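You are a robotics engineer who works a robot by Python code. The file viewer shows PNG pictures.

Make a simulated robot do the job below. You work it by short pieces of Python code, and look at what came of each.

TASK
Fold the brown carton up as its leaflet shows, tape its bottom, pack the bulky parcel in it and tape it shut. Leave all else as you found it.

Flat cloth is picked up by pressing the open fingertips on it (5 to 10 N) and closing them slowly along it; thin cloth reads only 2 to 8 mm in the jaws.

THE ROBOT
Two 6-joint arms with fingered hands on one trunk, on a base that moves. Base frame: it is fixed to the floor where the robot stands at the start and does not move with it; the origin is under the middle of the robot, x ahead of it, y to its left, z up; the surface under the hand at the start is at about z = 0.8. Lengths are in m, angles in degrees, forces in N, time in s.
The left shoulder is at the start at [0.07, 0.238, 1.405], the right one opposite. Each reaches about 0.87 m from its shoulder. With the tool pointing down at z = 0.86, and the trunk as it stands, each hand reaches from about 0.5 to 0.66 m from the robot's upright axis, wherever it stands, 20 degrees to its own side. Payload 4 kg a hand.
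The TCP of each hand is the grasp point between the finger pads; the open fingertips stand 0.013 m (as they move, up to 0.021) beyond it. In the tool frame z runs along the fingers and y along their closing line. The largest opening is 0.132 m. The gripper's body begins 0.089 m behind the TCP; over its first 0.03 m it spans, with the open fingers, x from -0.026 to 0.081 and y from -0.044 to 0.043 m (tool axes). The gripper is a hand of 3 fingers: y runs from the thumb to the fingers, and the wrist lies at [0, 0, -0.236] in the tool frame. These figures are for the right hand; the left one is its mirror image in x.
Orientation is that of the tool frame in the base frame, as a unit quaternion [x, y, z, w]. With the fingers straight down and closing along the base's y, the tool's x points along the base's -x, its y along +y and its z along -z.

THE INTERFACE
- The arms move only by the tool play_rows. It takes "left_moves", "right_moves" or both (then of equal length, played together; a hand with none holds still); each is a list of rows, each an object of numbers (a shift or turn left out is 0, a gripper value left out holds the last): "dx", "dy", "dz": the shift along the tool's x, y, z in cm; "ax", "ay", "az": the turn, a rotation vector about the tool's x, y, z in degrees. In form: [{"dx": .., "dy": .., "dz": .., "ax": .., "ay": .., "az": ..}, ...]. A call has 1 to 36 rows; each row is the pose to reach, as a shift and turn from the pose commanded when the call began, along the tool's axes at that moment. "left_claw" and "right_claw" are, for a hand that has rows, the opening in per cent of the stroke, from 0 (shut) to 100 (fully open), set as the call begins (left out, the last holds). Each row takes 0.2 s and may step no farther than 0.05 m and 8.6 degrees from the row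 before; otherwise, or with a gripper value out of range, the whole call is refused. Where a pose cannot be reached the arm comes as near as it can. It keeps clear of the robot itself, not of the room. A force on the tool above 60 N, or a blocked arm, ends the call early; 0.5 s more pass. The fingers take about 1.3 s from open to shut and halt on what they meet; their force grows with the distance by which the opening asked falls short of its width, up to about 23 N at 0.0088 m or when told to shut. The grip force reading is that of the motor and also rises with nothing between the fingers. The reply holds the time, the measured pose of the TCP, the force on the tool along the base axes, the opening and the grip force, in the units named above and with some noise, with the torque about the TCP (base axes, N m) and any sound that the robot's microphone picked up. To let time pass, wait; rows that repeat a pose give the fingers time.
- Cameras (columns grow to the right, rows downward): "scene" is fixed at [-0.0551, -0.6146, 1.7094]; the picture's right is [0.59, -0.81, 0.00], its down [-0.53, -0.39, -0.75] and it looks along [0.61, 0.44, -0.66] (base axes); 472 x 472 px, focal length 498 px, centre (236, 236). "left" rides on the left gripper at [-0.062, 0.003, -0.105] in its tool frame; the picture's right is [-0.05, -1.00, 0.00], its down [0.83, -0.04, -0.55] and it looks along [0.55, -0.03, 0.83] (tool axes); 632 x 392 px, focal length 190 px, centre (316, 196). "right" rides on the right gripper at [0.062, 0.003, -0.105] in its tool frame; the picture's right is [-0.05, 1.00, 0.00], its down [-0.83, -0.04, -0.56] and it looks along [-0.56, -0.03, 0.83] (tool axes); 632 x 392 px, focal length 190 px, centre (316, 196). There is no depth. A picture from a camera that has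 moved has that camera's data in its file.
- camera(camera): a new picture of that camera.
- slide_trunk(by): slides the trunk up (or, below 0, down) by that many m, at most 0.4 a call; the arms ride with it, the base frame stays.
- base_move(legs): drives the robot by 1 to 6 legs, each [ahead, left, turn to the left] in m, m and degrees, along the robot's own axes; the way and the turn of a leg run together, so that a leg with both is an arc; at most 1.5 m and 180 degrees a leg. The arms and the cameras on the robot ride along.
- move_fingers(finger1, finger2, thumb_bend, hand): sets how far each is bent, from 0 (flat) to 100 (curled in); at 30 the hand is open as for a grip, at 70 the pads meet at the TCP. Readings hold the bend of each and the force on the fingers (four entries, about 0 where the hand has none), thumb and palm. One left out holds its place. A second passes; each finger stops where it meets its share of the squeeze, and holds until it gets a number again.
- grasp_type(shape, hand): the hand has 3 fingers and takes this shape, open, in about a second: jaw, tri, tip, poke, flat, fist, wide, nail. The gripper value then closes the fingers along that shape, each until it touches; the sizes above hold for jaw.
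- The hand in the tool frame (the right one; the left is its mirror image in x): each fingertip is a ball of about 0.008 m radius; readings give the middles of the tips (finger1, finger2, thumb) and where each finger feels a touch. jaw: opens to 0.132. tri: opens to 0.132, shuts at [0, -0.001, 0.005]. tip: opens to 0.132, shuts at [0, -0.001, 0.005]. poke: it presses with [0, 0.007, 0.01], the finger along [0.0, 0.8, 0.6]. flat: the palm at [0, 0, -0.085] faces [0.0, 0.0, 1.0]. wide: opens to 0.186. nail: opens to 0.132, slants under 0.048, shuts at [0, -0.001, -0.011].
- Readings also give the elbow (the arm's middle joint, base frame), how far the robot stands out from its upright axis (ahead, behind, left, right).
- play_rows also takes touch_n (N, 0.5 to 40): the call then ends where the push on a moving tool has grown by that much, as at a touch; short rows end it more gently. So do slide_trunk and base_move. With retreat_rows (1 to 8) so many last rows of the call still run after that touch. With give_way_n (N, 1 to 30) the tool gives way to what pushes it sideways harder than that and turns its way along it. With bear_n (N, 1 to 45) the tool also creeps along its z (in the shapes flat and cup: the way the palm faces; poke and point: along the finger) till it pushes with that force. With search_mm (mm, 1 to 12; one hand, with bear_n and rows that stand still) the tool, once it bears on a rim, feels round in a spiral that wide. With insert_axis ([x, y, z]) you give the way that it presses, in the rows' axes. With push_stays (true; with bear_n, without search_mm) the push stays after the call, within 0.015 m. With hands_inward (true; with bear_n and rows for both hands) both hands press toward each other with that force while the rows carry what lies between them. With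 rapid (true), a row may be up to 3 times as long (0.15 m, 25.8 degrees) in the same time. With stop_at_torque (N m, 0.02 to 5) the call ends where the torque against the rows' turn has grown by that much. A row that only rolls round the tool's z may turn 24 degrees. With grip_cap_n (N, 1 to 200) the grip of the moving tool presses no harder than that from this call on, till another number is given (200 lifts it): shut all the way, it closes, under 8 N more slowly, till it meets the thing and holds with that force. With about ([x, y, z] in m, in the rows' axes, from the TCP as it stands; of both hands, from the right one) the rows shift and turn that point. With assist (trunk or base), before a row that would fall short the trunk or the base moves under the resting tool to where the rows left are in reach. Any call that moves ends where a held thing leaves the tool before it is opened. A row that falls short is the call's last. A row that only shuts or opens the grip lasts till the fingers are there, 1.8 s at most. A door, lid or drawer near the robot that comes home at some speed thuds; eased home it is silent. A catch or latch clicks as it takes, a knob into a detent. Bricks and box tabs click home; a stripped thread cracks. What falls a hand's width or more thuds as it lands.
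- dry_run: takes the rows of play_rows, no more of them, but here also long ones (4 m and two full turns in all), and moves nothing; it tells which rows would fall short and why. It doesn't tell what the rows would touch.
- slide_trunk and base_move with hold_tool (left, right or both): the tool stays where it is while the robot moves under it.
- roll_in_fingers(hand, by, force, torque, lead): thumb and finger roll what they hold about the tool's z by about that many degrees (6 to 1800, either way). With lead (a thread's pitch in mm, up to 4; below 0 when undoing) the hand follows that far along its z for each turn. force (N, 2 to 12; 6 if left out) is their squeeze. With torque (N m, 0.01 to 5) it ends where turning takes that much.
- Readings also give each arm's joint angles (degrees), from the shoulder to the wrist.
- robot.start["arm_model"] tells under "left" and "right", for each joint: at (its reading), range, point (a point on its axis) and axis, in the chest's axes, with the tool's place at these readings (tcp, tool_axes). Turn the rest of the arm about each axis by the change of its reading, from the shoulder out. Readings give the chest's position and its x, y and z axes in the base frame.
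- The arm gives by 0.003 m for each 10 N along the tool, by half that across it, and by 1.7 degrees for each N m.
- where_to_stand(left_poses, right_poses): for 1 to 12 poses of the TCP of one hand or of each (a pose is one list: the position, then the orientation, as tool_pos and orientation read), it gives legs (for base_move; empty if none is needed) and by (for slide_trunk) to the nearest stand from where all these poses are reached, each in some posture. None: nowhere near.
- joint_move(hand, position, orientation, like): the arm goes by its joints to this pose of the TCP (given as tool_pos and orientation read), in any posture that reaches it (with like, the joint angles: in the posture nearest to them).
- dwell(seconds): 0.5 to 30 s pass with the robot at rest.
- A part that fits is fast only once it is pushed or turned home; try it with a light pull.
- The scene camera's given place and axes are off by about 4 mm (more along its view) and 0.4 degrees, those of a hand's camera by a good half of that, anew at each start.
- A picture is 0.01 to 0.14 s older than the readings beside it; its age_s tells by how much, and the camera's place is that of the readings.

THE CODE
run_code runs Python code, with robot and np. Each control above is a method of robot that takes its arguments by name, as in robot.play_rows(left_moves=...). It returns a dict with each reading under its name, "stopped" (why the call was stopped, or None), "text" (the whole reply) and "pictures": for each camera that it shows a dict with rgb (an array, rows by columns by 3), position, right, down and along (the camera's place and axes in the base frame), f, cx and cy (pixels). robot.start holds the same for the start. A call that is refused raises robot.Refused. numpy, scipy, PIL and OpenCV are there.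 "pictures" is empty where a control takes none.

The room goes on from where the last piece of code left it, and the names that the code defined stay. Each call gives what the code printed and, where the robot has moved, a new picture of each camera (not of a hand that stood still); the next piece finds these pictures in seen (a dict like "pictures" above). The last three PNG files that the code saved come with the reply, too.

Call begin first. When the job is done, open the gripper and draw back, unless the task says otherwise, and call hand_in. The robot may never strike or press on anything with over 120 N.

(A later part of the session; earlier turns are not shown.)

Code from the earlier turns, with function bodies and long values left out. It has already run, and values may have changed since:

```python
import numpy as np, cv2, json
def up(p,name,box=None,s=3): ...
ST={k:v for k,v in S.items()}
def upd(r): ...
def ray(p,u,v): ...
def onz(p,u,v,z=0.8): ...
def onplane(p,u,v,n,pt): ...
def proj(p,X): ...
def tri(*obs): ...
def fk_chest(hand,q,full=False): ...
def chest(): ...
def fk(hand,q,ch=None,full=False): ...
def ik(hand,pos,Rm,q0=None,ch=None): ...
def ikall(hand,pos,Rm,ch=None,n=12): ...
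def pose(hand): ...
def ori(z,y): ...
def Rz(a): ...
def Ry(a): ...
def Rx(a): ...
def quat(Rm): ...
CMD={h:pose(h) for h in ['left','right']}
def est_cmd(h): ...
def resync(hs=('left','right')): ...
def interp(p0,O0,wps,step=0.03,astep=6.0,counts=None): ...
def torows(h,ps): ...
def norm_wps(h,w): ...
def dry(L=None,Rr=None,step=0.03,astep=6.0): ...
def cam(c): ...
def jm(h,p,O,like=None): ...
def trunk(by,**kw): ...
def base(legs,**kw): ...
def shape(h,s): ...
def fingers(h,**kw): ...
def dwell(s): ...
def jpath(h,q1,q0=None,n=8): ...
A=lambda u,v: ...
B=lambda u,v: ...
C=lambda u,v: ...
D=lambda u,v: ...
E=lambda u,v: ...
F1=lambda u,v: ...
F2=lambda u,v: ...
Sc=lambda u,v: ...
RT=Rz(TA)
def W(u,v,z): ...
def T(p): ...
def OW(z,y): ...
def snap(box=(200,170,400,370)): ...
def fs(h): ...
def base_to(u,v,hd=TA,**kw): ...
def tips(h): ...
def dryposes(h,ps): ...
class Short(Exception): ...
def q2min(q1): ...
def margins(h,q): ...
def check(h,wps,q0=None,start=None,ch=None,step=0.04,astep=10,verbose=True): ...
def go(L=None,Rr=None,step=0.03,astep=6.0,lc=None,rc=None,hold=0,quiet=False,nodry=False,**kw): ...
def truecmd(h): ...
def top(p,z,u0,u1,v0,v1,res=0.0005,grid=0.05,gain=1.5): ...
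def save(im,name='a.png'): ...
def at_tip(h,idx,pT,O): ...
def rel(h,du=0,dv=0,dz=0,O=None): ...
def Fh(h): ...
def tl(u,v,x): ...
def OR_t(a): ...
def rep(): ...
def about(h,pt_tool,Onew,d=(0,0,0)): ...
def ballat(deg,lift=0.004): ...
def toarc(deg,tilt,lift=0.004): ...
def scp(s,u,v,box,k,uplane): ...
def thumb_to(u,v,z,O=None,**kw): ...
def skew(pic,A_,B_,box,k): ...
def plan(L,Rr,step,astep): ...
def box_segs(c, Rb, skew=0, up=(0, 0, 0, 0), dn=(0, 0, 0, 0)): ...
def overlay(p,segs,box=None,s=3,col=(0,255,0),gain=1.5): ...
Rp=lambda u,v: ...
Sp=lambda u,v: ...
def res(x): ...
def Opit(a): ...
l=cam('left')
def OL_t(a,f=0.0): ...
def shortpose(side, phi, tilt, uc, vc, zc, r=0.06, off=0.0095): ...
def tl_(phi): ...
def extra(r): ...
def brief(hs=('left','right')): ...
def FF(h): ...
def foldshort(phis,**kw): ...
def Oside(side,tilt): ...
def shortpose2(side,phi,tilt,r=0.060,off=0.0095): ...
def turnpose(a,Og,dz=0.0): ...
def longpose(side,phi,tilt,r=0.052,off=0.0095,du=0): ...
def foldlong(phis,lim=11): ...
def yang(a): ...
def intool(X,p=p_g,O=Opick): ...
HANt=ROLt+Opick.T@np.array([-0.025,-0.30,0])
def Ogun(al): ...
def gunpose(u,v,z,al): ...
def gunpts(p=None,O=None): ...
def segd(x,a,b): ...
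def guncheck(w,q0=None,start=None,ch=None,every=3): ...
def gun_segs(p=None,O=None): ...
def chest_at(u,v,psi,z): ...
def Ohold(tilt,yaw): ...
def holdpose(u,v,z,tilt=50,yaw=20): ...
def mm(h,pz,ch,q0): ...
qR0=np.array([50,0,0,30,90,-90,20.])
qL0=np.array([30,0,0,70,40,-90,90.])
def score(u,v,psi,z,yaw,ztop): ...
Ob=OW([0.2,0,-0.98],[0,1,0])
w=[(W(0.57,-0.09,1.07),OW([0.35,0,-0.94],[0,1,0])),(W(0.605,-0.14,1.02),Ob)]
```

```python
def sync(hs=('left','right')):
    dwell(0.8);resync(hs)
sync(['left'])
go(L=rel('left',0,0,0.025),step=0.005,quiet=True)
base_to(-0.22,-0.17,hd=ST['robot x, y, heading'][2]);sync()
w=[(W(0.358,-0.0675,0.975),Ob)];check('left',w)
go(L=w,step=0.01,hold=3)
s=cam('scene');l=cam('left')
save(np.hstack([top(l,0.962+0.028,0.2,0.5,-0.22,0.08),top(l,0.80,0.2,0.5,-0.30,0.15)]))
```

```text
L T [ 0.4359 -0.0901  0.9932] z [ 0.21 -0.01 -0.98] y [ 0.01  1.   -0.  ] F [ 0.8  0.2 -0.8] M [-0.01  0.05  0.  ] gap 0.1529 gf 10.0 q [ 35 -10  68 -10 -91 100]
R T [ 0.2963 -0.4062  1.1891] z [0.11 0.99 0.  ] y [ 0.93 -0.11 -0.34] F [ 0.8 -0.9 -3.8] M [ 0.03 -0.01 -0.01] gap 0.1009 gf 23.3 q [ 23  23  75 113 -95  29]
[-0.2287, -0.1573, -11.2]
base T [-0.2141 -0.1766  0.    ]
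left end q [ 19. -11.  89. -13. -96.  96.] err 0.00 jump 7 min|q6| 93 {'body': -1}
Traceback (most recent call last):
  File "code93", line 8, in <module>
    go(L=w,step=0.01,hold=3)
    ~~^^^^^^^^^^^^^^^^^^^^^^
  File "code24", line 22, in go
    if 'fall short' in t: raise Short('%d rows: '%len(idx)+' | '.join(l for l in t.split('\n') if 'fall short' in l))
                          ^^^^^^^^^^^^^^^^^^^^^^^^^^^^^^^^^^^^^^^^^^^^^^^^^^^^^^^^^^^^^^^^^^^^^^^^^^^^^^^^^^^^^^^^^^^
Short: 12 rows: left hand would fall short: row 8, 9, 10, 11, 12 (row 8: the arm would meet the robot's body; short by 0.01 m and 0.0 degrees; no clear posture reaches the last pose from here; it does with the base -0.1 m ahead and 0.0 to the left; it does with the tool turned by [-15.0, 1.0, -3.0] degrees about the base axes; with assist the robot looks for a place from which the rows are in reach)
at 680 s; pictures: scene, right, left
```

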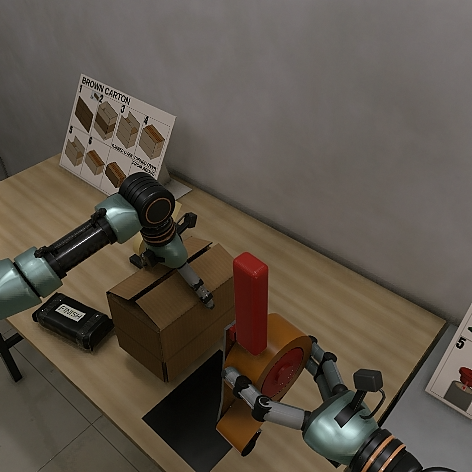

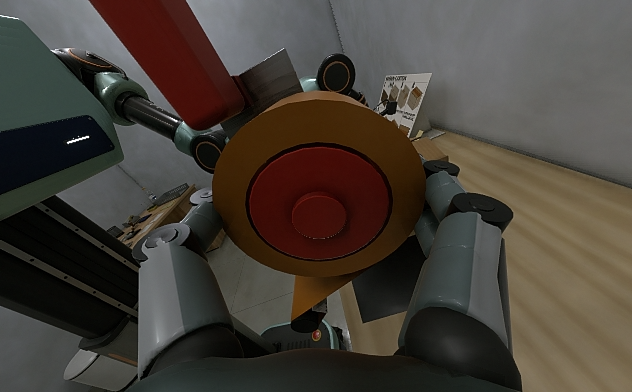

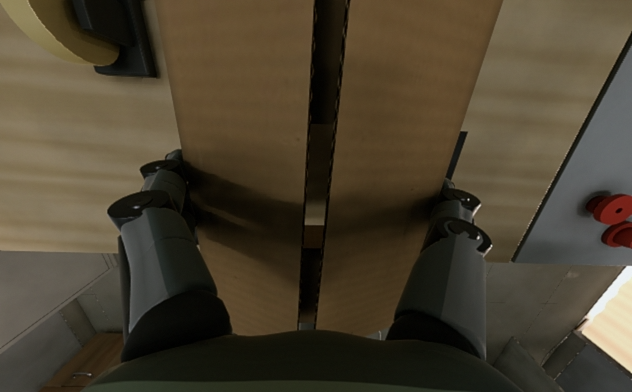

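```python
base_to(-0.285,-0.185,hd=ST['robot x, y, heading'][2]);sync()
w=[(W(0.359,-0.0675,0.99),Ob),(W(0.359,-0.0675,0.958),Ob)];check('left',w)
go(L=w,step=0.008,hold=3)
s=cam('scene')
sg,_=box_segs([0.355,-0.0655,0.9171+0.01],np.eye(3),up=(None,None,70,64))
save(overlay(s,sg,(20,220,260,472),4))
```

```text
L T [ 0.3631 -0.0986  0.9952] z [ 0.21 -0.   -0.98] y [ 0.01  1.   -0.  ] F [ 0.2  0.  -1.4] M [ 0.04 -0.02  0.02] gap 0.152 gf 9.9 q [ 35 -10  68 -10 -91 100]
R T [ 0.2223 -0.4155  1.1899] z [0.12 0.99 0.  ] y [ 0.94 -0.11 -0.34] F [-0.6 -0.4 -3.9] M [-0.02 -0.03 -0.01] gap 0.1009 gf 23.0 q [ 23  23  75 113 -95  29]
[-0.2989, -0.1617, -11.2]
base T [-0.2837 -0.1871  0.    ]
left end q [ 32.  -7.  66.  -8. -87.  99.] err 0.00 jump 5 min|q6| 87 {'body': 5}
L T [ 0.359  -0.0682  0.9583] z [ 0.2  -0.   -0.98] y [-0.  1. -0.] F [-0.4  1.1 -1.3] M [ 0.01 -0.02  0.01] gap 0.1519 gf 10.0 q [ 31  -7  68  -8 -88  99]
at 685 s; pictures: scene, right, left, a.png
```

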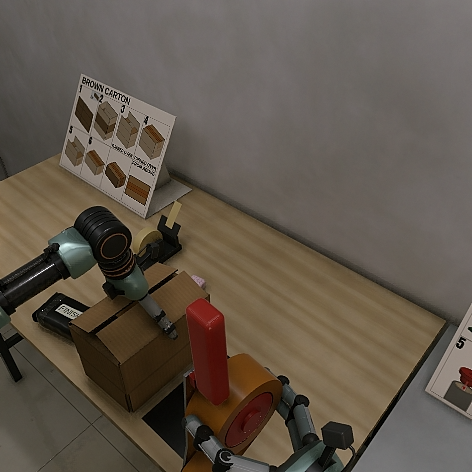

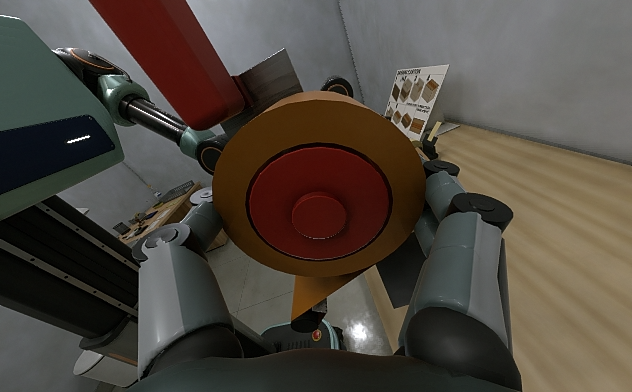

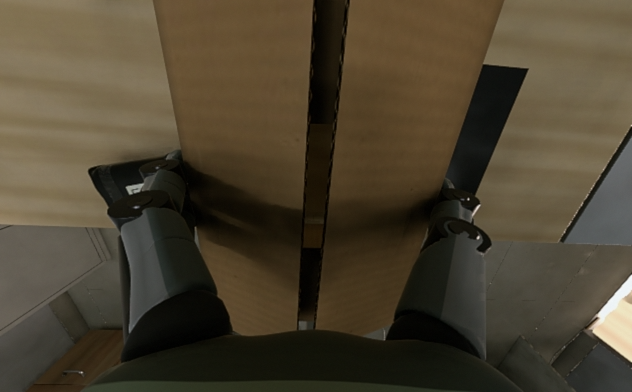

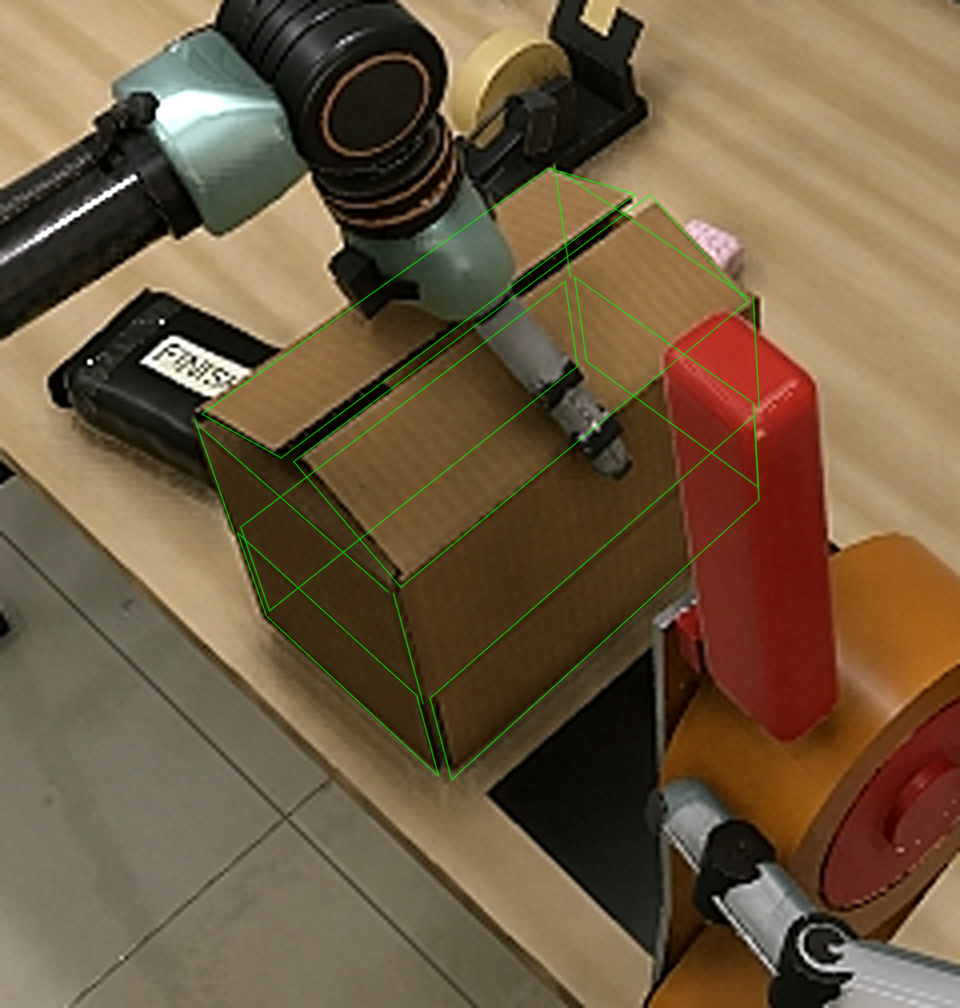

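```python
go(L=rel('left',0,0,-0.016),step=0.002,touch_n=2.5)
go(L=(None,None),lc=100,hold=6,quiet=True,grip_cap_n=200);dwell(0.5);fs('left')
go(L=[rel('left',0,0,0.05),(W(0.37,-0.05,1.07),OW([0.35,0,-0.94],[0,1,0]))],step=0.012,touch_n=3)
l=cam('left');save(top(l,0.962,0.2,0.5,-0.22,0.08,res=0.0004))
```

```text
>> stopped in row 7 (left hand): the force on the tool changed by as much as was asked
L T [ 0.3586 -0.067   0.948 ] z [ 0.2  -0.   -0.98] y [-0.  1. -0.] F [-0.8  0.6 -0.7] M [ 0.01 -0.01  0.02] gap 0.1526 gf 9.7 q [ 31  -7  66  -7 -86  99]
left wide tips [[-0.0127, 0.1003, -0.0117], [0.0118, 0.1014, -0.012], [-0.0005, -0.102, -0.0166]] bend [4.0, 4.0, 0.0] ff [0.1, 0.0, 0.1, 0.0, 0.0, 0.0] gap 0.1842
L T [ 0.3699 -0.0511  1.0712] z [ 0.35 -0.   -0.94] y [-0.  1. -0.] F [-0.1 -0.1  0.1] M [0.02 0.03 0.  ] gap 0.1842 gf 0.1 q [ 31  -7  88  -9 -98  96]
at 695 s; pictures: scene, left, a.png
```

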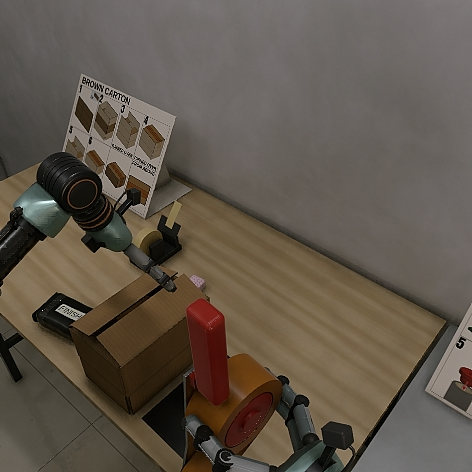

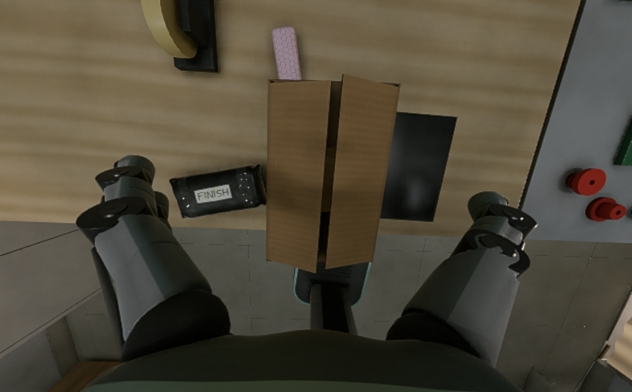

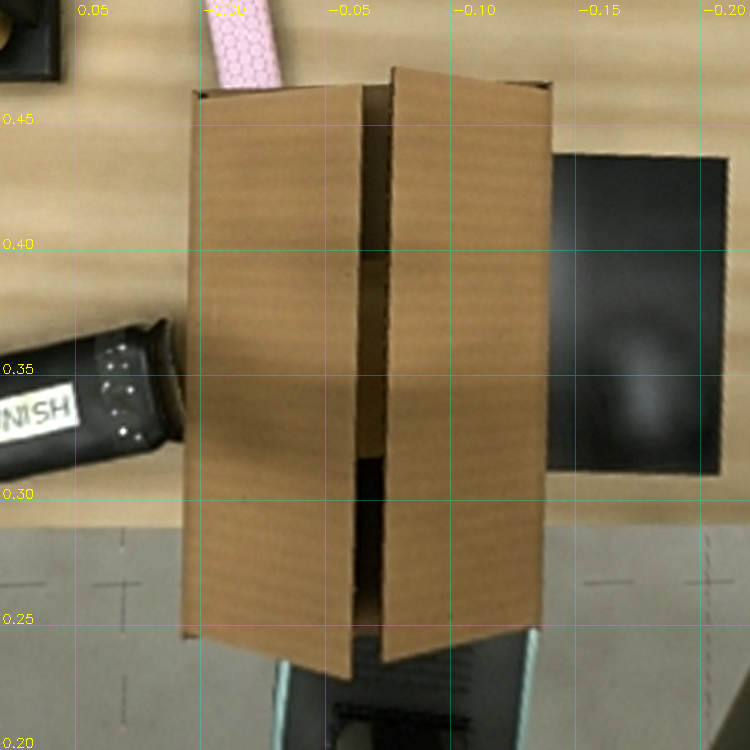

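```python
def score(u,v,psi,z,yaw,zt,vc=-0.067):
    ch=chest_at(u,v,psi,z)
    r=[mm('right',gunpose(0.481,vc,zt-0.04,125),ch,qR0)[0],mm('right',gunpose(0.232,vc,zt-0.05,18),ch,np.array([-10,0,0,100,90,-90,-50.]))[0],mm('right',gunpose(0.24,vc,zt+0.012,18),ch,np.array([-10,0,0,100,90,-90,-50.]))[0],
       mm('left',holdpose(0.39,vc-0.016,zt+0.05,50,yaw),ch,qL0)[0],mm('left',holdpose(0.34,vc-0.016,zt+0.03,50,yaw),ch,qL0)[0]]
    return min(r),np.round(r)
res_=[]
for u in(-0.16,-0.12,-0.08):
  for v in(-0.12,-0.09,-0.06):
      for z in(1.30,1.37,1.44):
        for yaw in(0,15):
            s_,r_=score(u,v,0,z,yaw,0.9645);res_.append((round(float(s_),1),u,v,z,yaw,r_))
res_.sort(key=lambda x:-x[0])
for r_ in res_[:8]:print(r_)
```

```text
(-65.9, -0.08, -0.06, 1.3, 0, array([-66.,  17.,   7., -23., -50.]))
(-66.7, -0.08, -0.09, 1.3, 0, array([-67.,  -4., -16.,  -3., -18.]))
(-66.7, -0.08, -0.09, 1.3, 15, array([-67.,  -4., -16., -18., -30.]))
(-69.7, -0.08, -0.12, 1.3, 0, array([-70., -37., -67.,   2.,   1.]))
(-69.7, -0.08, -0.12, 1.3, 15, array([-70., -37., -67.,   8.,   3.]))
(-72.1, -0.08, -0.06, 1.3, 15, array([-66.,  17.,   7., -45., -72.]))
(-121.8, -0.12, -0.06, 1.3, 0, array([-122.,   21.,   12.,  -11.,  -24.]))
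(-121.8, -0.12, -0.06, 1.3, 15, array([-122.,   21.,   12.,  -29.,  -47.]))
at 695 s; pictures: none, as the robot has not moved
```

```python
qN=np.array([-10,0,0,100,90,-90,-50.])
def score(u,v,psi,z,yaw,zt,vc=-0.067,a0=112):
    ch=chest_at(u,v,psi,z)
    r=[mm('right',gunpose(0.481,vc,zt-0.04,a0),ch,qR0)[0],mm('right',gunpose(0.232,vc,zt-0.05,20),ch,qN)[0],mm('right',gunpose(0.24,vc,zt+0.012,20),ch,qN)[0],
       mm('left',holdpose(0.39,vc-0.016,zt+0.05,52,yaw),ch,qL0)[0],mm('left',holdpose(0.36,vc+0.05,zt+0.02,45,yaw),ch,qL0)[0]]
    return min(r),np.round(r)
res_=[]
for u in(-0.09,-0.06,-0.03):
  for v in(-0.105,-0.09,-0.075):
      for z in(1.26,1.32,1.38):
        for yaw in(-8,5):
            s_,r_=score(u,v,0,z,yaw,0.9645);res_.append((round(float(s_),1),u,v,z,yaw,r_))
res_.sort(key=lambda x:-x[0])
for r_ in res_[:10]:print(r_)
```

```text
(-15.6, -0.06, -0.075, 1.32, 5, array([-15.,  13.,   8., -16.,   5.]))
(-15.8, -0.06, -0.09, 1.32, 5, array([-16.,  -3., -14.,  -4.,   8.]))
(-16.4, -0.09, -0.075, 1.26, 5, array([-15.,  10.,   2., -13., -16.]))
(-17.5, -0.06, -0.09, 1.32, -8, array([-16.,  -3., -14., -11., -18.]))
(-19.0, -0.03, -0.09, 1.32, 5, array([ 25.,  -5., -19., -10.,   7.]))
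(-23.4, -0.03, -0.075, 1.32, 5, array([ 25.,  12.,   5., -23.,   4.]))
(-25.1, -0.09, -0.09, 1.26, 5, array([-16., -11., -25.,  -2.,  -6.]))
(-25.5, -0.06, -0.075, 1.32, -8, array([-15.,  13.,   8., -19., -26.]))
(-25.6, -0.03, -0.075, 1.38, -8, array([-26.,  16.,  12.,  -8.,   4.]))
(-25.6, -0.03, -0.075, 1.38, 5, array([-26.,  16.,  12., -15.,  17.]))
at 695 s; pictures: none, as the robot has not moved
```

```python
def scA(u,v,psi,z,yaw,zt,vc=-0.067,a0=115):
    ch=chest_at(u,v,psi,z)
    r=[mm('right',gunpose(0.481,vc,zt-0.04,a0),ch,qR0)[0],mm('right',gunpose(0.43,vc,zt+0.011,90),ch,qR0)[0],
       mm('left',holdpose(0.39,vc-0.016,zt+0.05,52,yaw),ch,qL0)[0],mm('left',holdpose(0.37,vc+0.05,zt+0.02,48,yaw),ch,qL0)[0]]
    return min(r),np.round(r)
def scC(u,v,psi,z,yaw,zt,vc=-0.067):
    ch=chest_at(u,v,psi,z)
    r=[mm('right',gunpose(0.38,vc,zt+0.011,70),ch,qR0)[0],mm('right',gunpose(0.232,vc,zt-0.05,20),ch,qN)[0],mm('right',gunpose(0.24,vc,zt+0.012,20),ch,qN)[0],
       mm('left',holdpose(0.35,vc-0.01,zt+0.03,52,yaw),ch,qL0)[0],mm('left',holdpose(0.37,vc+0.05,zt+0.02,48,yaw),ch,qL0)[0]]
    return min(r),np.round(r)
for f,us,vs in((scA,(-0.05,-0.02,0.0),(-0.16,-0.135,-0.11)),(scC,(-0.24,-0.19,-0.14),(-0.10,-0.08,-0.06))):
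    res_=[]
    for u in us:
      for v in vs:
        for z in(1.27,1.33,1.39):
          for yaw in(0,12):
            s_,r_=f(u,v,0,z,yaw,0.9645);res_.append((round(float(s_),1),u,v,z,yaw,r_))
    res_.sort(key=lambda x:-x[0])
    for r_ in res_[:6]:print(r_)
    print()
```

```text
(4.2, -0.02, -0.11, 1.33, 0, array([22.,  8.,  4., 14.]))
(2.8, 0.0, -0.11, 1.33, 0, array([27.,  6.,  3., 15.]))
(1.8, -0.05, -0.11, 1.27, 12, array([24., 12.,  2., 16.]))
(1.0, -0.02, -0.11, 1.33, 12, array([22.,  8.,  1., 17.]))
(0.7, -0.05, -0.135, 1.27, 0, array([22.,  1.,  1., 11.]))
(0.7, -0.05, -0.135, 1.27, 12, array([22.,  1.,  9., 18.]))

(18.1, -0.24, -0.08, 1.33, 0, array([31., 20., 18., 24., 24.]))
(17.3, -0.24, -0.06, 1.33, 0, array([31., 31., 32., 17., 25.]))
(16.0, -0.24, -0.06, 1.27, 0, array([37., 32., 28., 18., 16.]))
(15.0, -0.24, -0.08, 1.27, 0, array([39., 18., 16., 17., 15.]))
(14.0, -0.24, -0.08, 1.27, 12, array([39., 18., 16., 14., 22.]))
(13.1, -0.19, -0.08, 1.39, 0, array([35., 20., 18., 13., 27.]))
at 695 s; pictures: none, as the robot has not moved
```

```python
shape('left','jaw');dwell(0.5)
go(L=(W(0.30,0.02,1.10),OW([0.55,-0.25,-0.8],[0,1,0])),lc=0);dwell(1.5);fs('left')
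base_to(-0.04,-0.12,hd=-5.0);sync()
trunk(-0.07);sync()
print(ST['chest position'])
```

```text
L T [0.3009 0.021  1.0983] z [ 0.55 -0.25 -0.8 ] y [ 0.14  0.97 -0.2 ] F [ 0.1 -1.3  0.3] M [0.02 0.01 0.01] gap 0.105 gf 0.1 q [  9  21 117  29 -87 104]
left jaw tips [[-0.0118, 0.0392, 0.005], [0.0122, 0.0359, 0.0051], [-0.0006, -0.0443, 0.0042]] bend [51.0, 53.0, 48.0] ff [0.1, 0.1, 0.0, 0.0, 0.0, 0.0] gap 0.0654
L T [0.5161 0.1467 1.0988] z [ 0.57 -0.2  -0.8 ] y [ 0.05  0.98 -0.21] F [-0.2  0.6 -1. ] M [-0.02 -0.   -0.01] gap 0.0002 gf 22.8 q [  9  21 117  30 -87 104]
R T [ 0.487  -0.2935  1.1889] z [0.01 1.   0.  ] y [ 0.94 -0.01 -0.34] F [ 0.3  0.1 -4.2] M [ 0.02 -0.02 -0.03] gap 0.101 gf 23.5 q [ 23  23  75 113 -95  29]
[-0.0557, -0.1139, -5.1]
base T [-0.0456 -0.1183  0.    ]
L T [0.515  0.1462 1.0305] z [ 0.57 -0.2  -0.8 ] y [ 0.05  0.98 -0.21] F [ 1.  -1.2  0.7] M [ 0.   -0.02  0.  ] gap 0.0002 gf 23.0 q [  9  21 117  30 -87 104]
R T [ 0.486  -0.2937  1.1207] z [0.01 1.   0.  ] y [ 0.94 -0.01 -0.34] F [ 0.5 -0.5 -3.8] M [-0.02 -0.   -0.02] gap 0.101 gf 23.0 q [ 23  23  75 113 -95  29]
[-0.052, -0.1141, 1.3563]
[-0.0521, -0.1142, 1.3563]
at 705 s; pictures: scene, right, left
```

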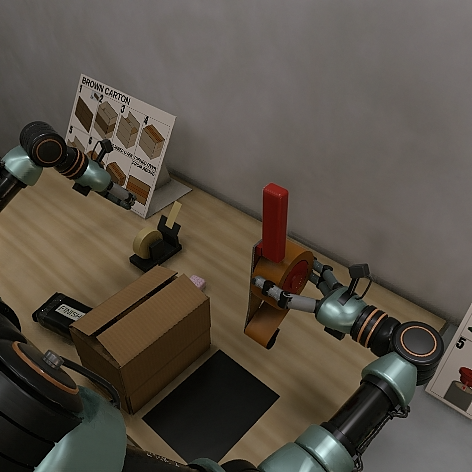

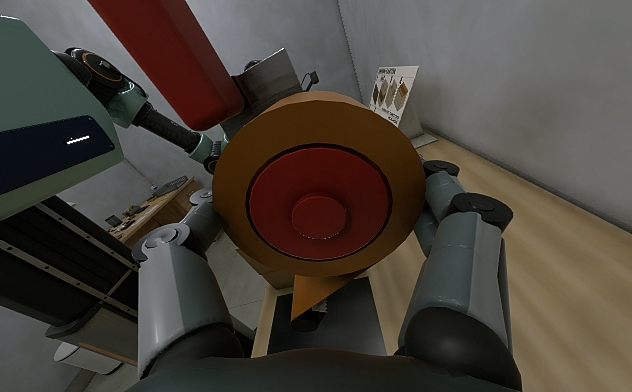

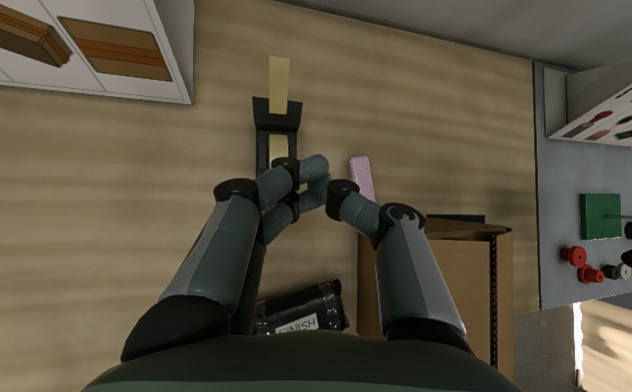

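```python
trunk(-0.06,hold_tool='both');sync()
w=[holdpose(0.42,0.0,1.04,48,10),holdpose(0.392,-0.084,1.02,50,6)]
check('left',w);go(L=w,step=0.02)
for z in(1.0,0.99,0.982,0.977,0.974):
    go(L=holdpose(0.392,-0.084,z,50,6),step=0.003,hold=3,quiet=True);print(z,Fh('left').round(1),tips('left')[:2].round(4).tolist())
    if Fh('left')[2]>14:break
up(cam('scene'),'a.png',box=(40,220,260,440),s=4)
```

```text
L T [0.5162 0.1457 1.0306] z [ 0.57 -0.2  -0.8 ] y [ 0.04  0.98 -0.21] F [-0.3  0.4  0.1] M [-0.    0.03 -0.02] gap 0.0002 gf 23.2 q [ 16  24 120  33 -96 108]
R T [ 0.4855 -0.294   1.1201] z [0.01 1.   0.  ] y [ 0.94 -0.01 -0.34] F [ 0.5  0.2 -3.4] M [-0.03 -0.04  0.01] gap 0.101 gf 23.0 q [ 25  26  82 116 -93  38]
[-0.0519, -0.1136, 1.2963]
left end q [  11.   -6.  120.   49. -114.  125.] err 0.00 jump 8 min|q6| 99 {'body': 3, 'q6': 1}
L T [ 0.3935 -0.0815  1.0259] z [ 0.08 -0.76 -0.64] y [-0.07  0.64 -0.77] F [-1.3 -0.2  0.6] M [-0.01 -0.03  0.  ] gap 0.0002 gf 22.7 q [  11   -6  121   50 -114  126]
1.0 [ 0.2 -0.4  1.3] [[0.4056, -0.082, 1.0017], [0.3816, -0.0856, 1.0019]]
0.99 [0.2 0.9 2.5] [[0.4034, -0.0828, 0.992], [0.3793, -0.0864, 0.992]]
0.982 [0.2 1.1 4.1] [[0.4042, -0.0824, 0.9845], [0.3801, -0.0859, 0.9845]]
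0.977 [0.3 1.7 4.9] [[0.4035, -0.0827, 0.9805], [0.3794, -0.0863, 0.9807]]
0.974 [-0.1 -0.6  6.2] [[0.4033, -0.0822, 0.976], [0.3795, -0.0858, 0.9767]]
at 719 s; pictures: scene, left, a.png
```

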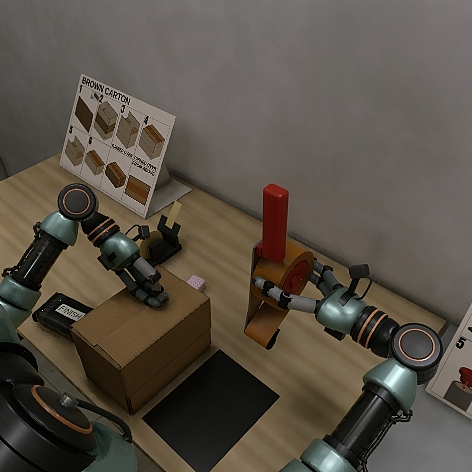

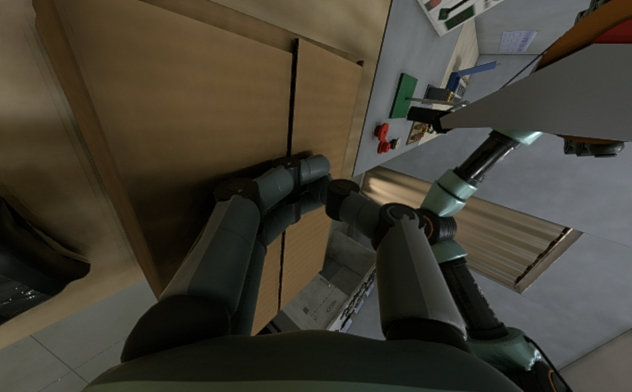

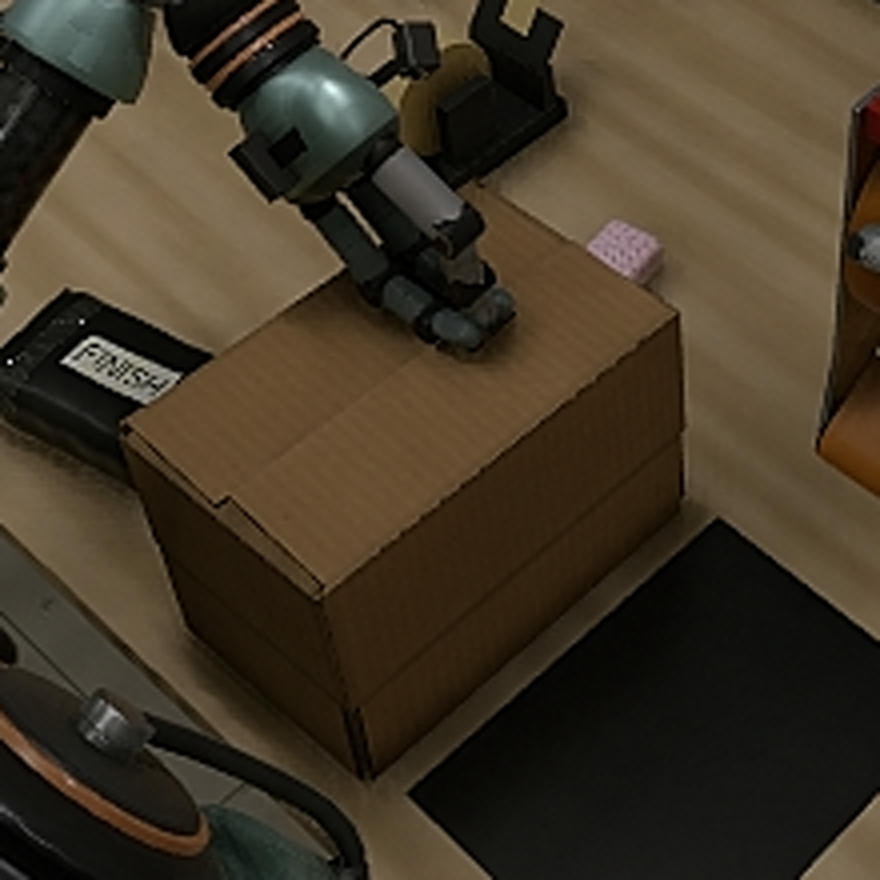

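```python
for z in(0.971,0.969,0.967,0.965,0.963):
    go(L=holdpose(0.392,-0.084,z,49,6),step=0.002,hold=3,quiet=True);print(z,Fh('left').round(1),tips('left')[:2].round(4).tolist())
    if Fh('left')[2]>13:break
s=cam('scene');l=cam('left')
sg,_=box_segs([0.356,-0.0668,0.9171],Rz(-1.1),skew=0,up=(None,None,90,90))
save(np.hstack([overlay(s,sg,(40,220,260,440),4),overlay(l,sg,(200,0,400,220),4)]))
```

```text
0.971 [-0.2  0.5  9.3] [[0.4032, -0.0837, 0.9774], [0.3801, -0.0861, 0.9766]]
0.969 [-1.9 -0.7 11.1] [[0.4032, -0.0835, 0.977], [0.3795, -0.0858, 0.9776]]
0.967 [-1.1  1.3 16.2] [[0.4045, -0.0845, 0.9757], [0.3796, -0.0858, 0.9761]]
at 722 s; pictures: scene, a.png
```

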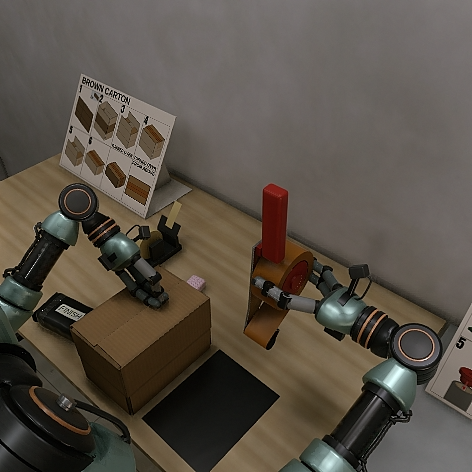

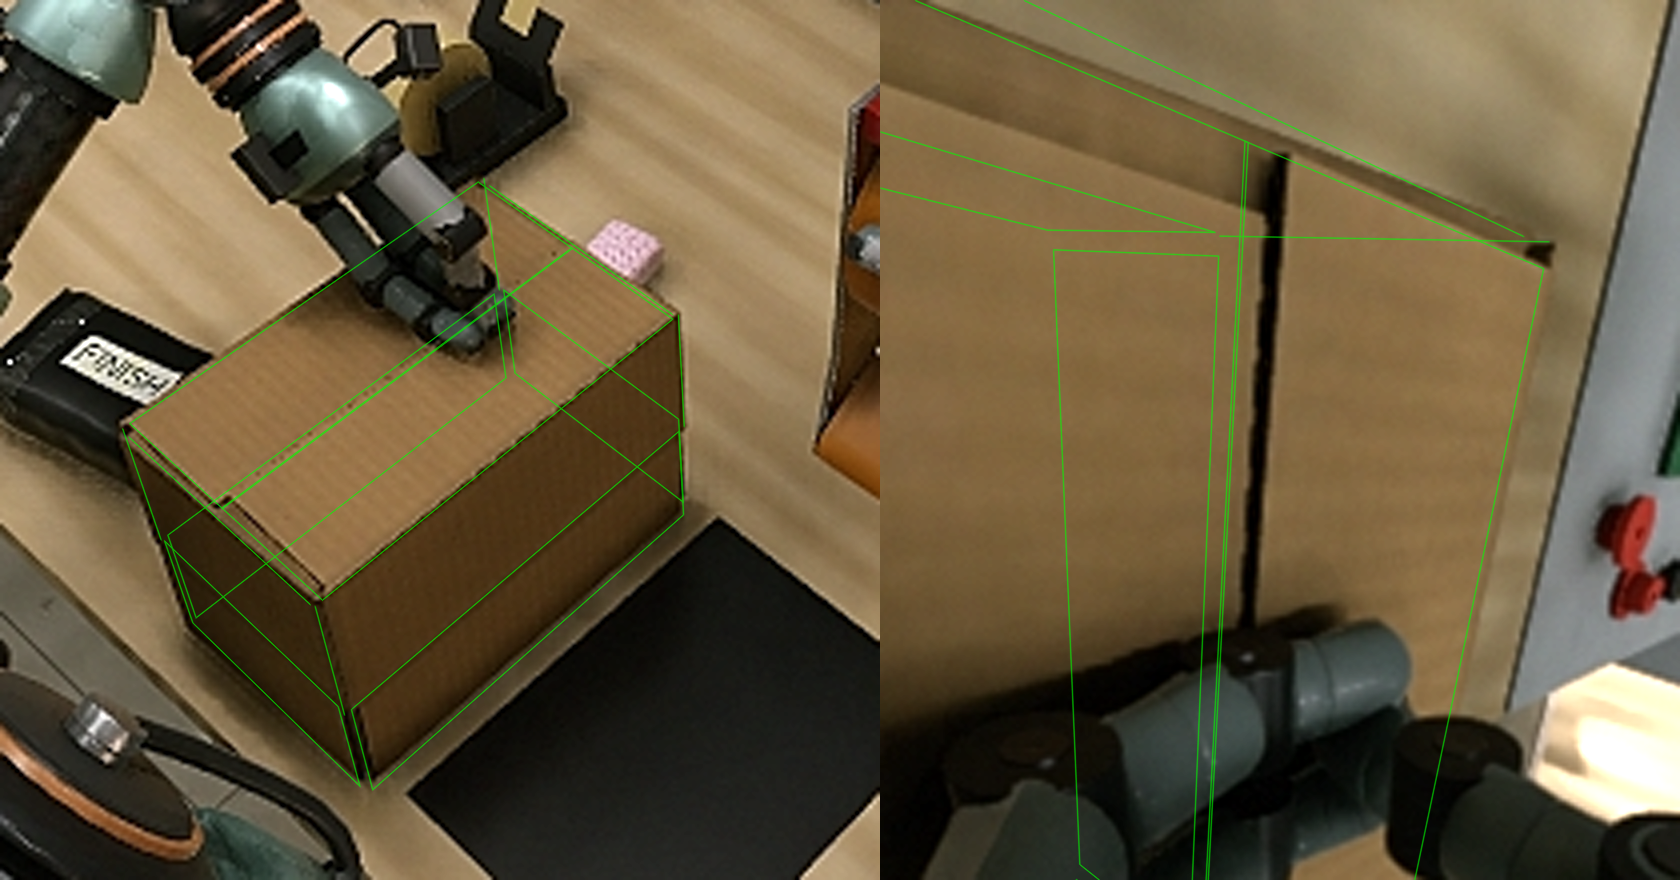

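```python
brief(['left']);fs('left');print(ST.get('left_touch'))
def lview(z=0.9645): return top(cam('left'),z,0.39,0.49,-0.15,0.02,res=0.00025,grid=0.01)
i0=lview()
PIPt=np.array([0,0.035,-0.045])
pz=about('left',PIPt,RT@Rz(-7)@RT.T@CMD['left'][1])
check('left',[pz])
go(L=pz,astep=1.5,step=0.002,hold=3)
i1=lview();save(np.hstack([i0,i1]))
```

```text
L T [ 0.3915 -0.0819  0.9764] z [ 0.08 -0.75 -0.66] y [-0.06  0.66 -0.75] F [-1.1  1.3 16.2] M [ 0.26  0.07 -0.01] gap 0.0002 gf 23.3 q [   7   -6  117   46 -109  118]
left jaw tips [[-0.0126, -0.002, 0.0034], [0.0123, -0.0016, 0.0021], [-0.0008, -0.0036, 0.0021]] bend [74.0, 74.0, 73.0] ff [7.1, 6.8, 0.0, 0.0, 0.0, 0.1] gap 0.0002
[[-0.0112, 0.0219, -0.0051], [0.0119, 0.0211, -0.0043], None]
left end q [   9.   -5.  113.   48. -112.  113.] err 0.00 jump 5 min|q6| 99 {'body': 4, 'q6': 2}
L T [ 0.3884 -0.0817  0.9769] z [-0.   -0.75 -0.66] y [ 0.02  0.66 -0.75] F [ 5.3  0.8 16. ] M [ 0.27 -0.08 -0.04] gap 0.0002 gf 23.2 q [   9   -5  114   48 -113  114]
at 723 s; pictures: scene, left, a.png
```

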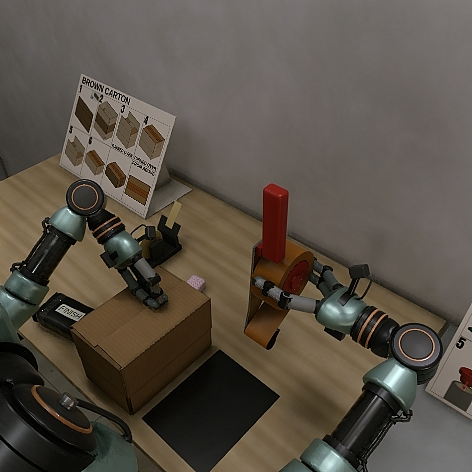

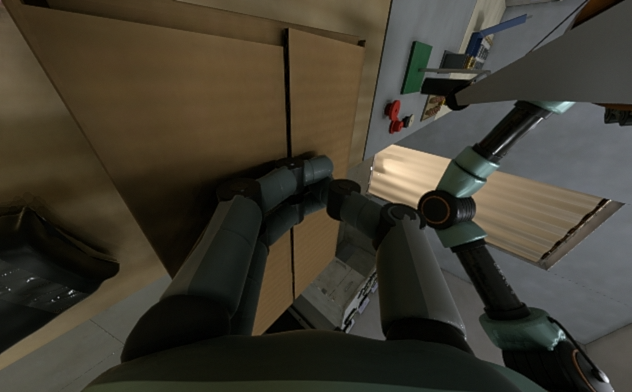

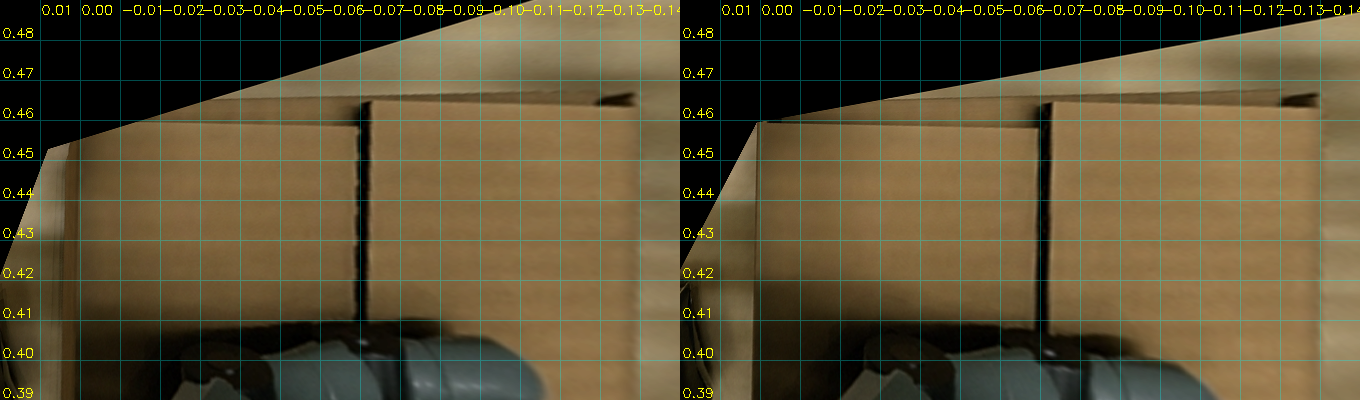

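```python
go(L=holdpose(0.392,-0.084,0.967,49,6),astep=2,step=0.002,quiet=True)
go(L=[holdpose(0.392,-0.084,1.012,49,10),holdpose(0.375,-0.045,1.012,48,10),holdpose(0.375,-0.045,0.980,47,10)],step=0.006,quiet=True)
for z in(0.974,0.970,0.967,0.965):
    go(L=holdpose(0.375,-0.045,z,47,10),step=0.002,hold=3,quiet=True);print(z,Fh('left').round(1))
    if Fh('left')[2]>13:break
def hanpose(u,v,z,al):
    O=Ogun(al);return (W(u,v,z)-O@HANt,O)
p0,_=CMD['right']
w=[(p0+W(0.05,0,0),Ogun(20)),hanpose(0.47,-0.29,0.99,-50),hanpose(0.495,-0.2,0.96,-50),hanpose(0.495,-0.125,0.94,-50)]
guncheck(w,every=4)
```

```text
0.974 [-0.1  0.7  5.4]
0.97 [-1.8  1.7  9.8]
0.967 [-2.9  2.8 14.4]
[ 28.  25.  78. 114. -94.  29.] e0.0 rol [ 0.45 -0.3   1.01] han [ 0.43 -0.29  1.31] d_fore 0.30 d_up 0.38 body 36
[ 33.  22.  71. 112. -97.  -4.] e0.0 rol [ 0.54 -0.3   1.  ] han [ 0.37 -0.29  1.25] d_fore 0.26 d_up 0.29 body 36
[ 38.  21.  64. 109. -99. -37.] e0.0 rol [ 0.62 -0.3   1.03] han [ 0.34 -0.29  1.16] d_fore 0.21 d_up 0.22 body 36
[  42.   20.   60.  107. -100.  -68.] e0.0 rol [ 0.67 -0.3   1.1 ] han [ 0.37 -0.29  1.07] d_fore 0.20 d_up 0.22 body 36
[  46.   19.   56.  106. -101.  -98.] e0.0 rol [ 0.68 -0.29  1.18] han [ 0.44 -0.29  1.  ] d_fore 0.24 d_up 0.27 body 36
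[  49.    8.   49.   96.  -96. -112.] e0.0 rol [ 0.71 -0.2   1.17] han [ 0.5  -0.2   0.96] d_fore 0.28 d_up 0.33 body 26
[  48.    0.   49.   90.  -90. -114.] e0.0 rol [ 0.71 -0.13  1.15] han [ 0.5  -0.13  0.94] d_fore 0.29 d_up 0.36 body 18
at 733 s; pictures: scene, left
```

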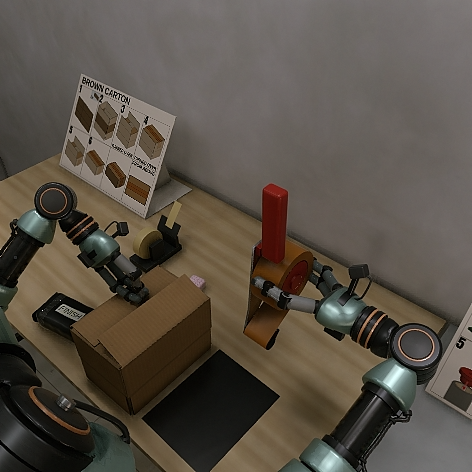

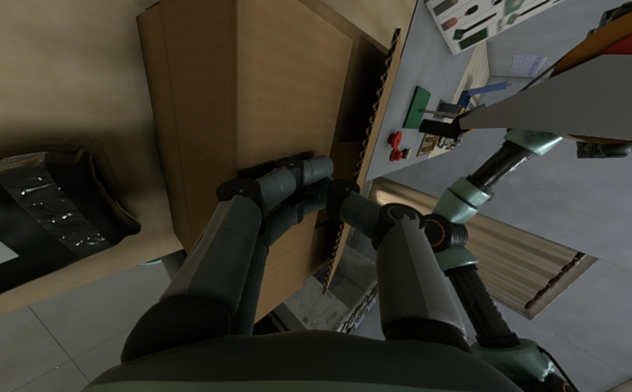

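```python
go(Rr=w,step=0.02,astep=6,hold=3);print(gunpts())
s=cam('scene');l=cam('left')
save(np.hstack([overlay(s,gun_segs(),(100,160,340,400),3),overlay(l,[],(200,0,440,240),3)]))
```

```text
R T [ 0.597  -0.1247  1.105 ] z [-0.  1.  0.] y [-0.5  -0.    0.86] F [-0.1 -0.6 -4.4] M [0.   0.   0.02] gap 0.1002 gf 22.8 q [  47    0   50   90  -90 -114]
{'rol': array([ 0.7101, -0.1279,  1.1513]), 'hub': array([ 0.5968, -0.1245,  1.1059]), 'blade': array([ 0.6825, -0.1279,  1.1604]), 'han': array([ 0.4987, -0.1241,  0.9369])}
at 741 s; pictures: scene, right, a.png
```

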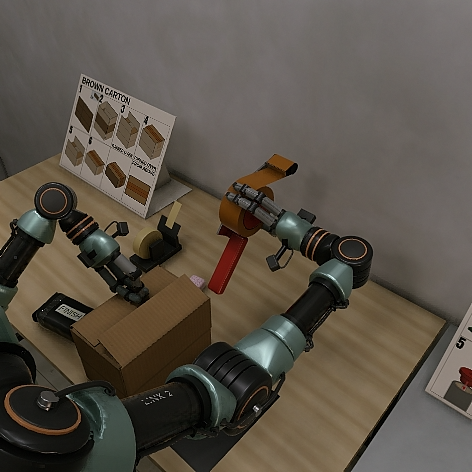

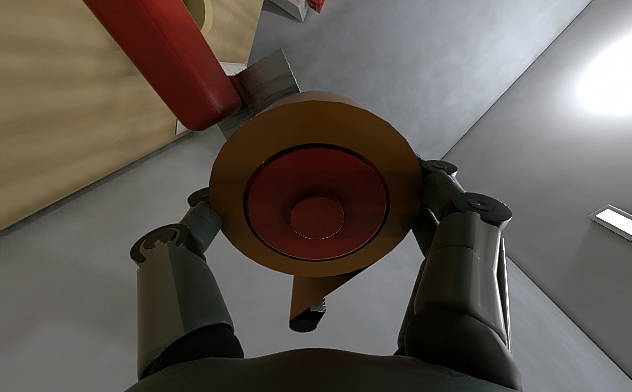

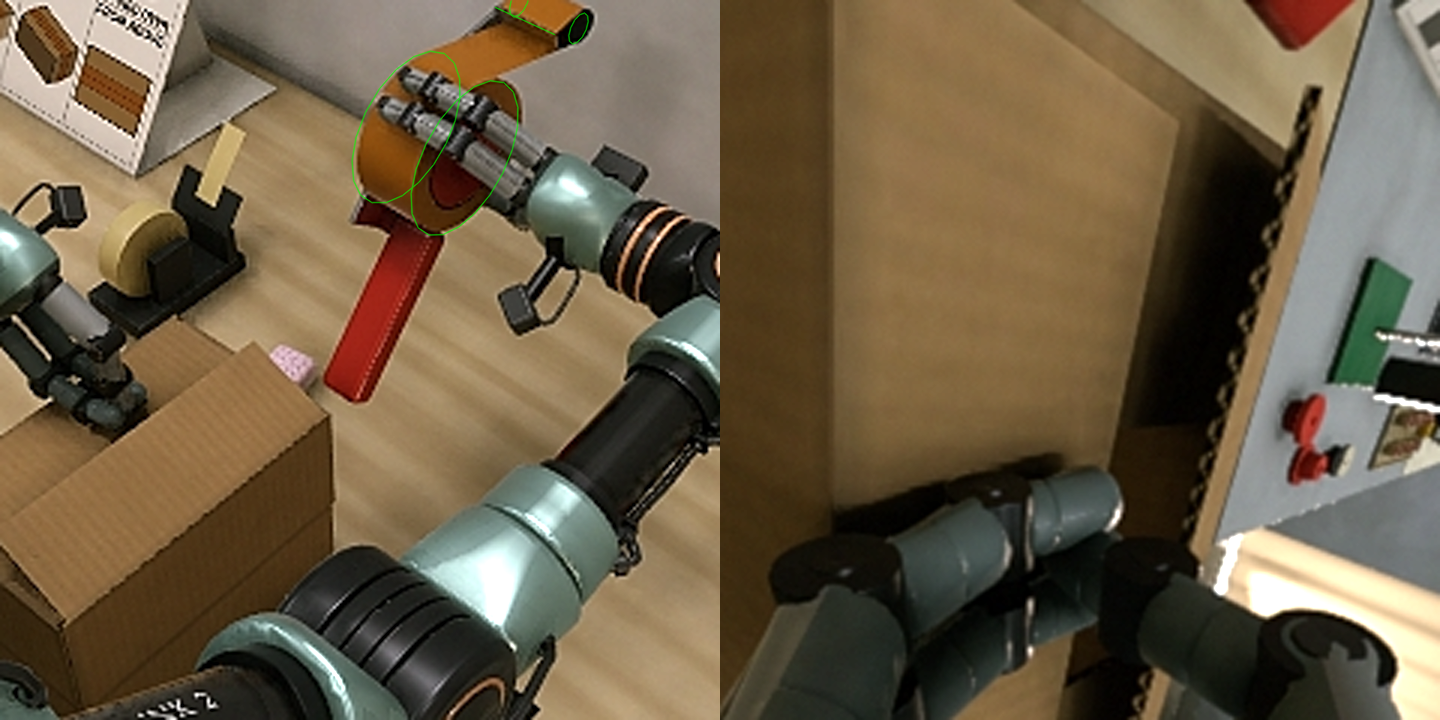

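```python
def lv(): return top(cam('left'),0.963,0.43,0.49,-0.14,-0.02,res=0.00025,grid=0.01)
ims=[lv()]
for u in(0.478,0.473,0.469,0.466):
    go(Rr=hanpose(u,-0.125,0.94,-50),step=0.002,hold=3,quiet=True);print(u,gunpts()['han'],Fh('right').round(1),Fh('left').round(1));ims.append(lv())
    if Fh('right')[0]>2.5:break
while len(ims)<6: ims.append(ims[0]*0)
save(np.vstack([np.hstack(ims[:3]),np.hstack(ims[3:6])]))
```

```text
0.478 [ 0.4803 -0.1257  0.9382] [ 0.   0.7 -3.5] [-3.4  1.3 13.6]
0.473 [ 0.4776 -0.1241  0.9381] [ 2.2 -0.3 -3.5] [-3.6  1.  13.9]
0.469 [ 0.4738 -0.1242  0.9377] [ 1.7  0.1 -3.1] [-4.3  0.5 13.5]
0.466 [ 0.4705 -0.124   0.9374] [ 2.3  0.4 -2.7] [-2.7  1.  13.9]
at 747 s; pictures: scene, right, a.png
```

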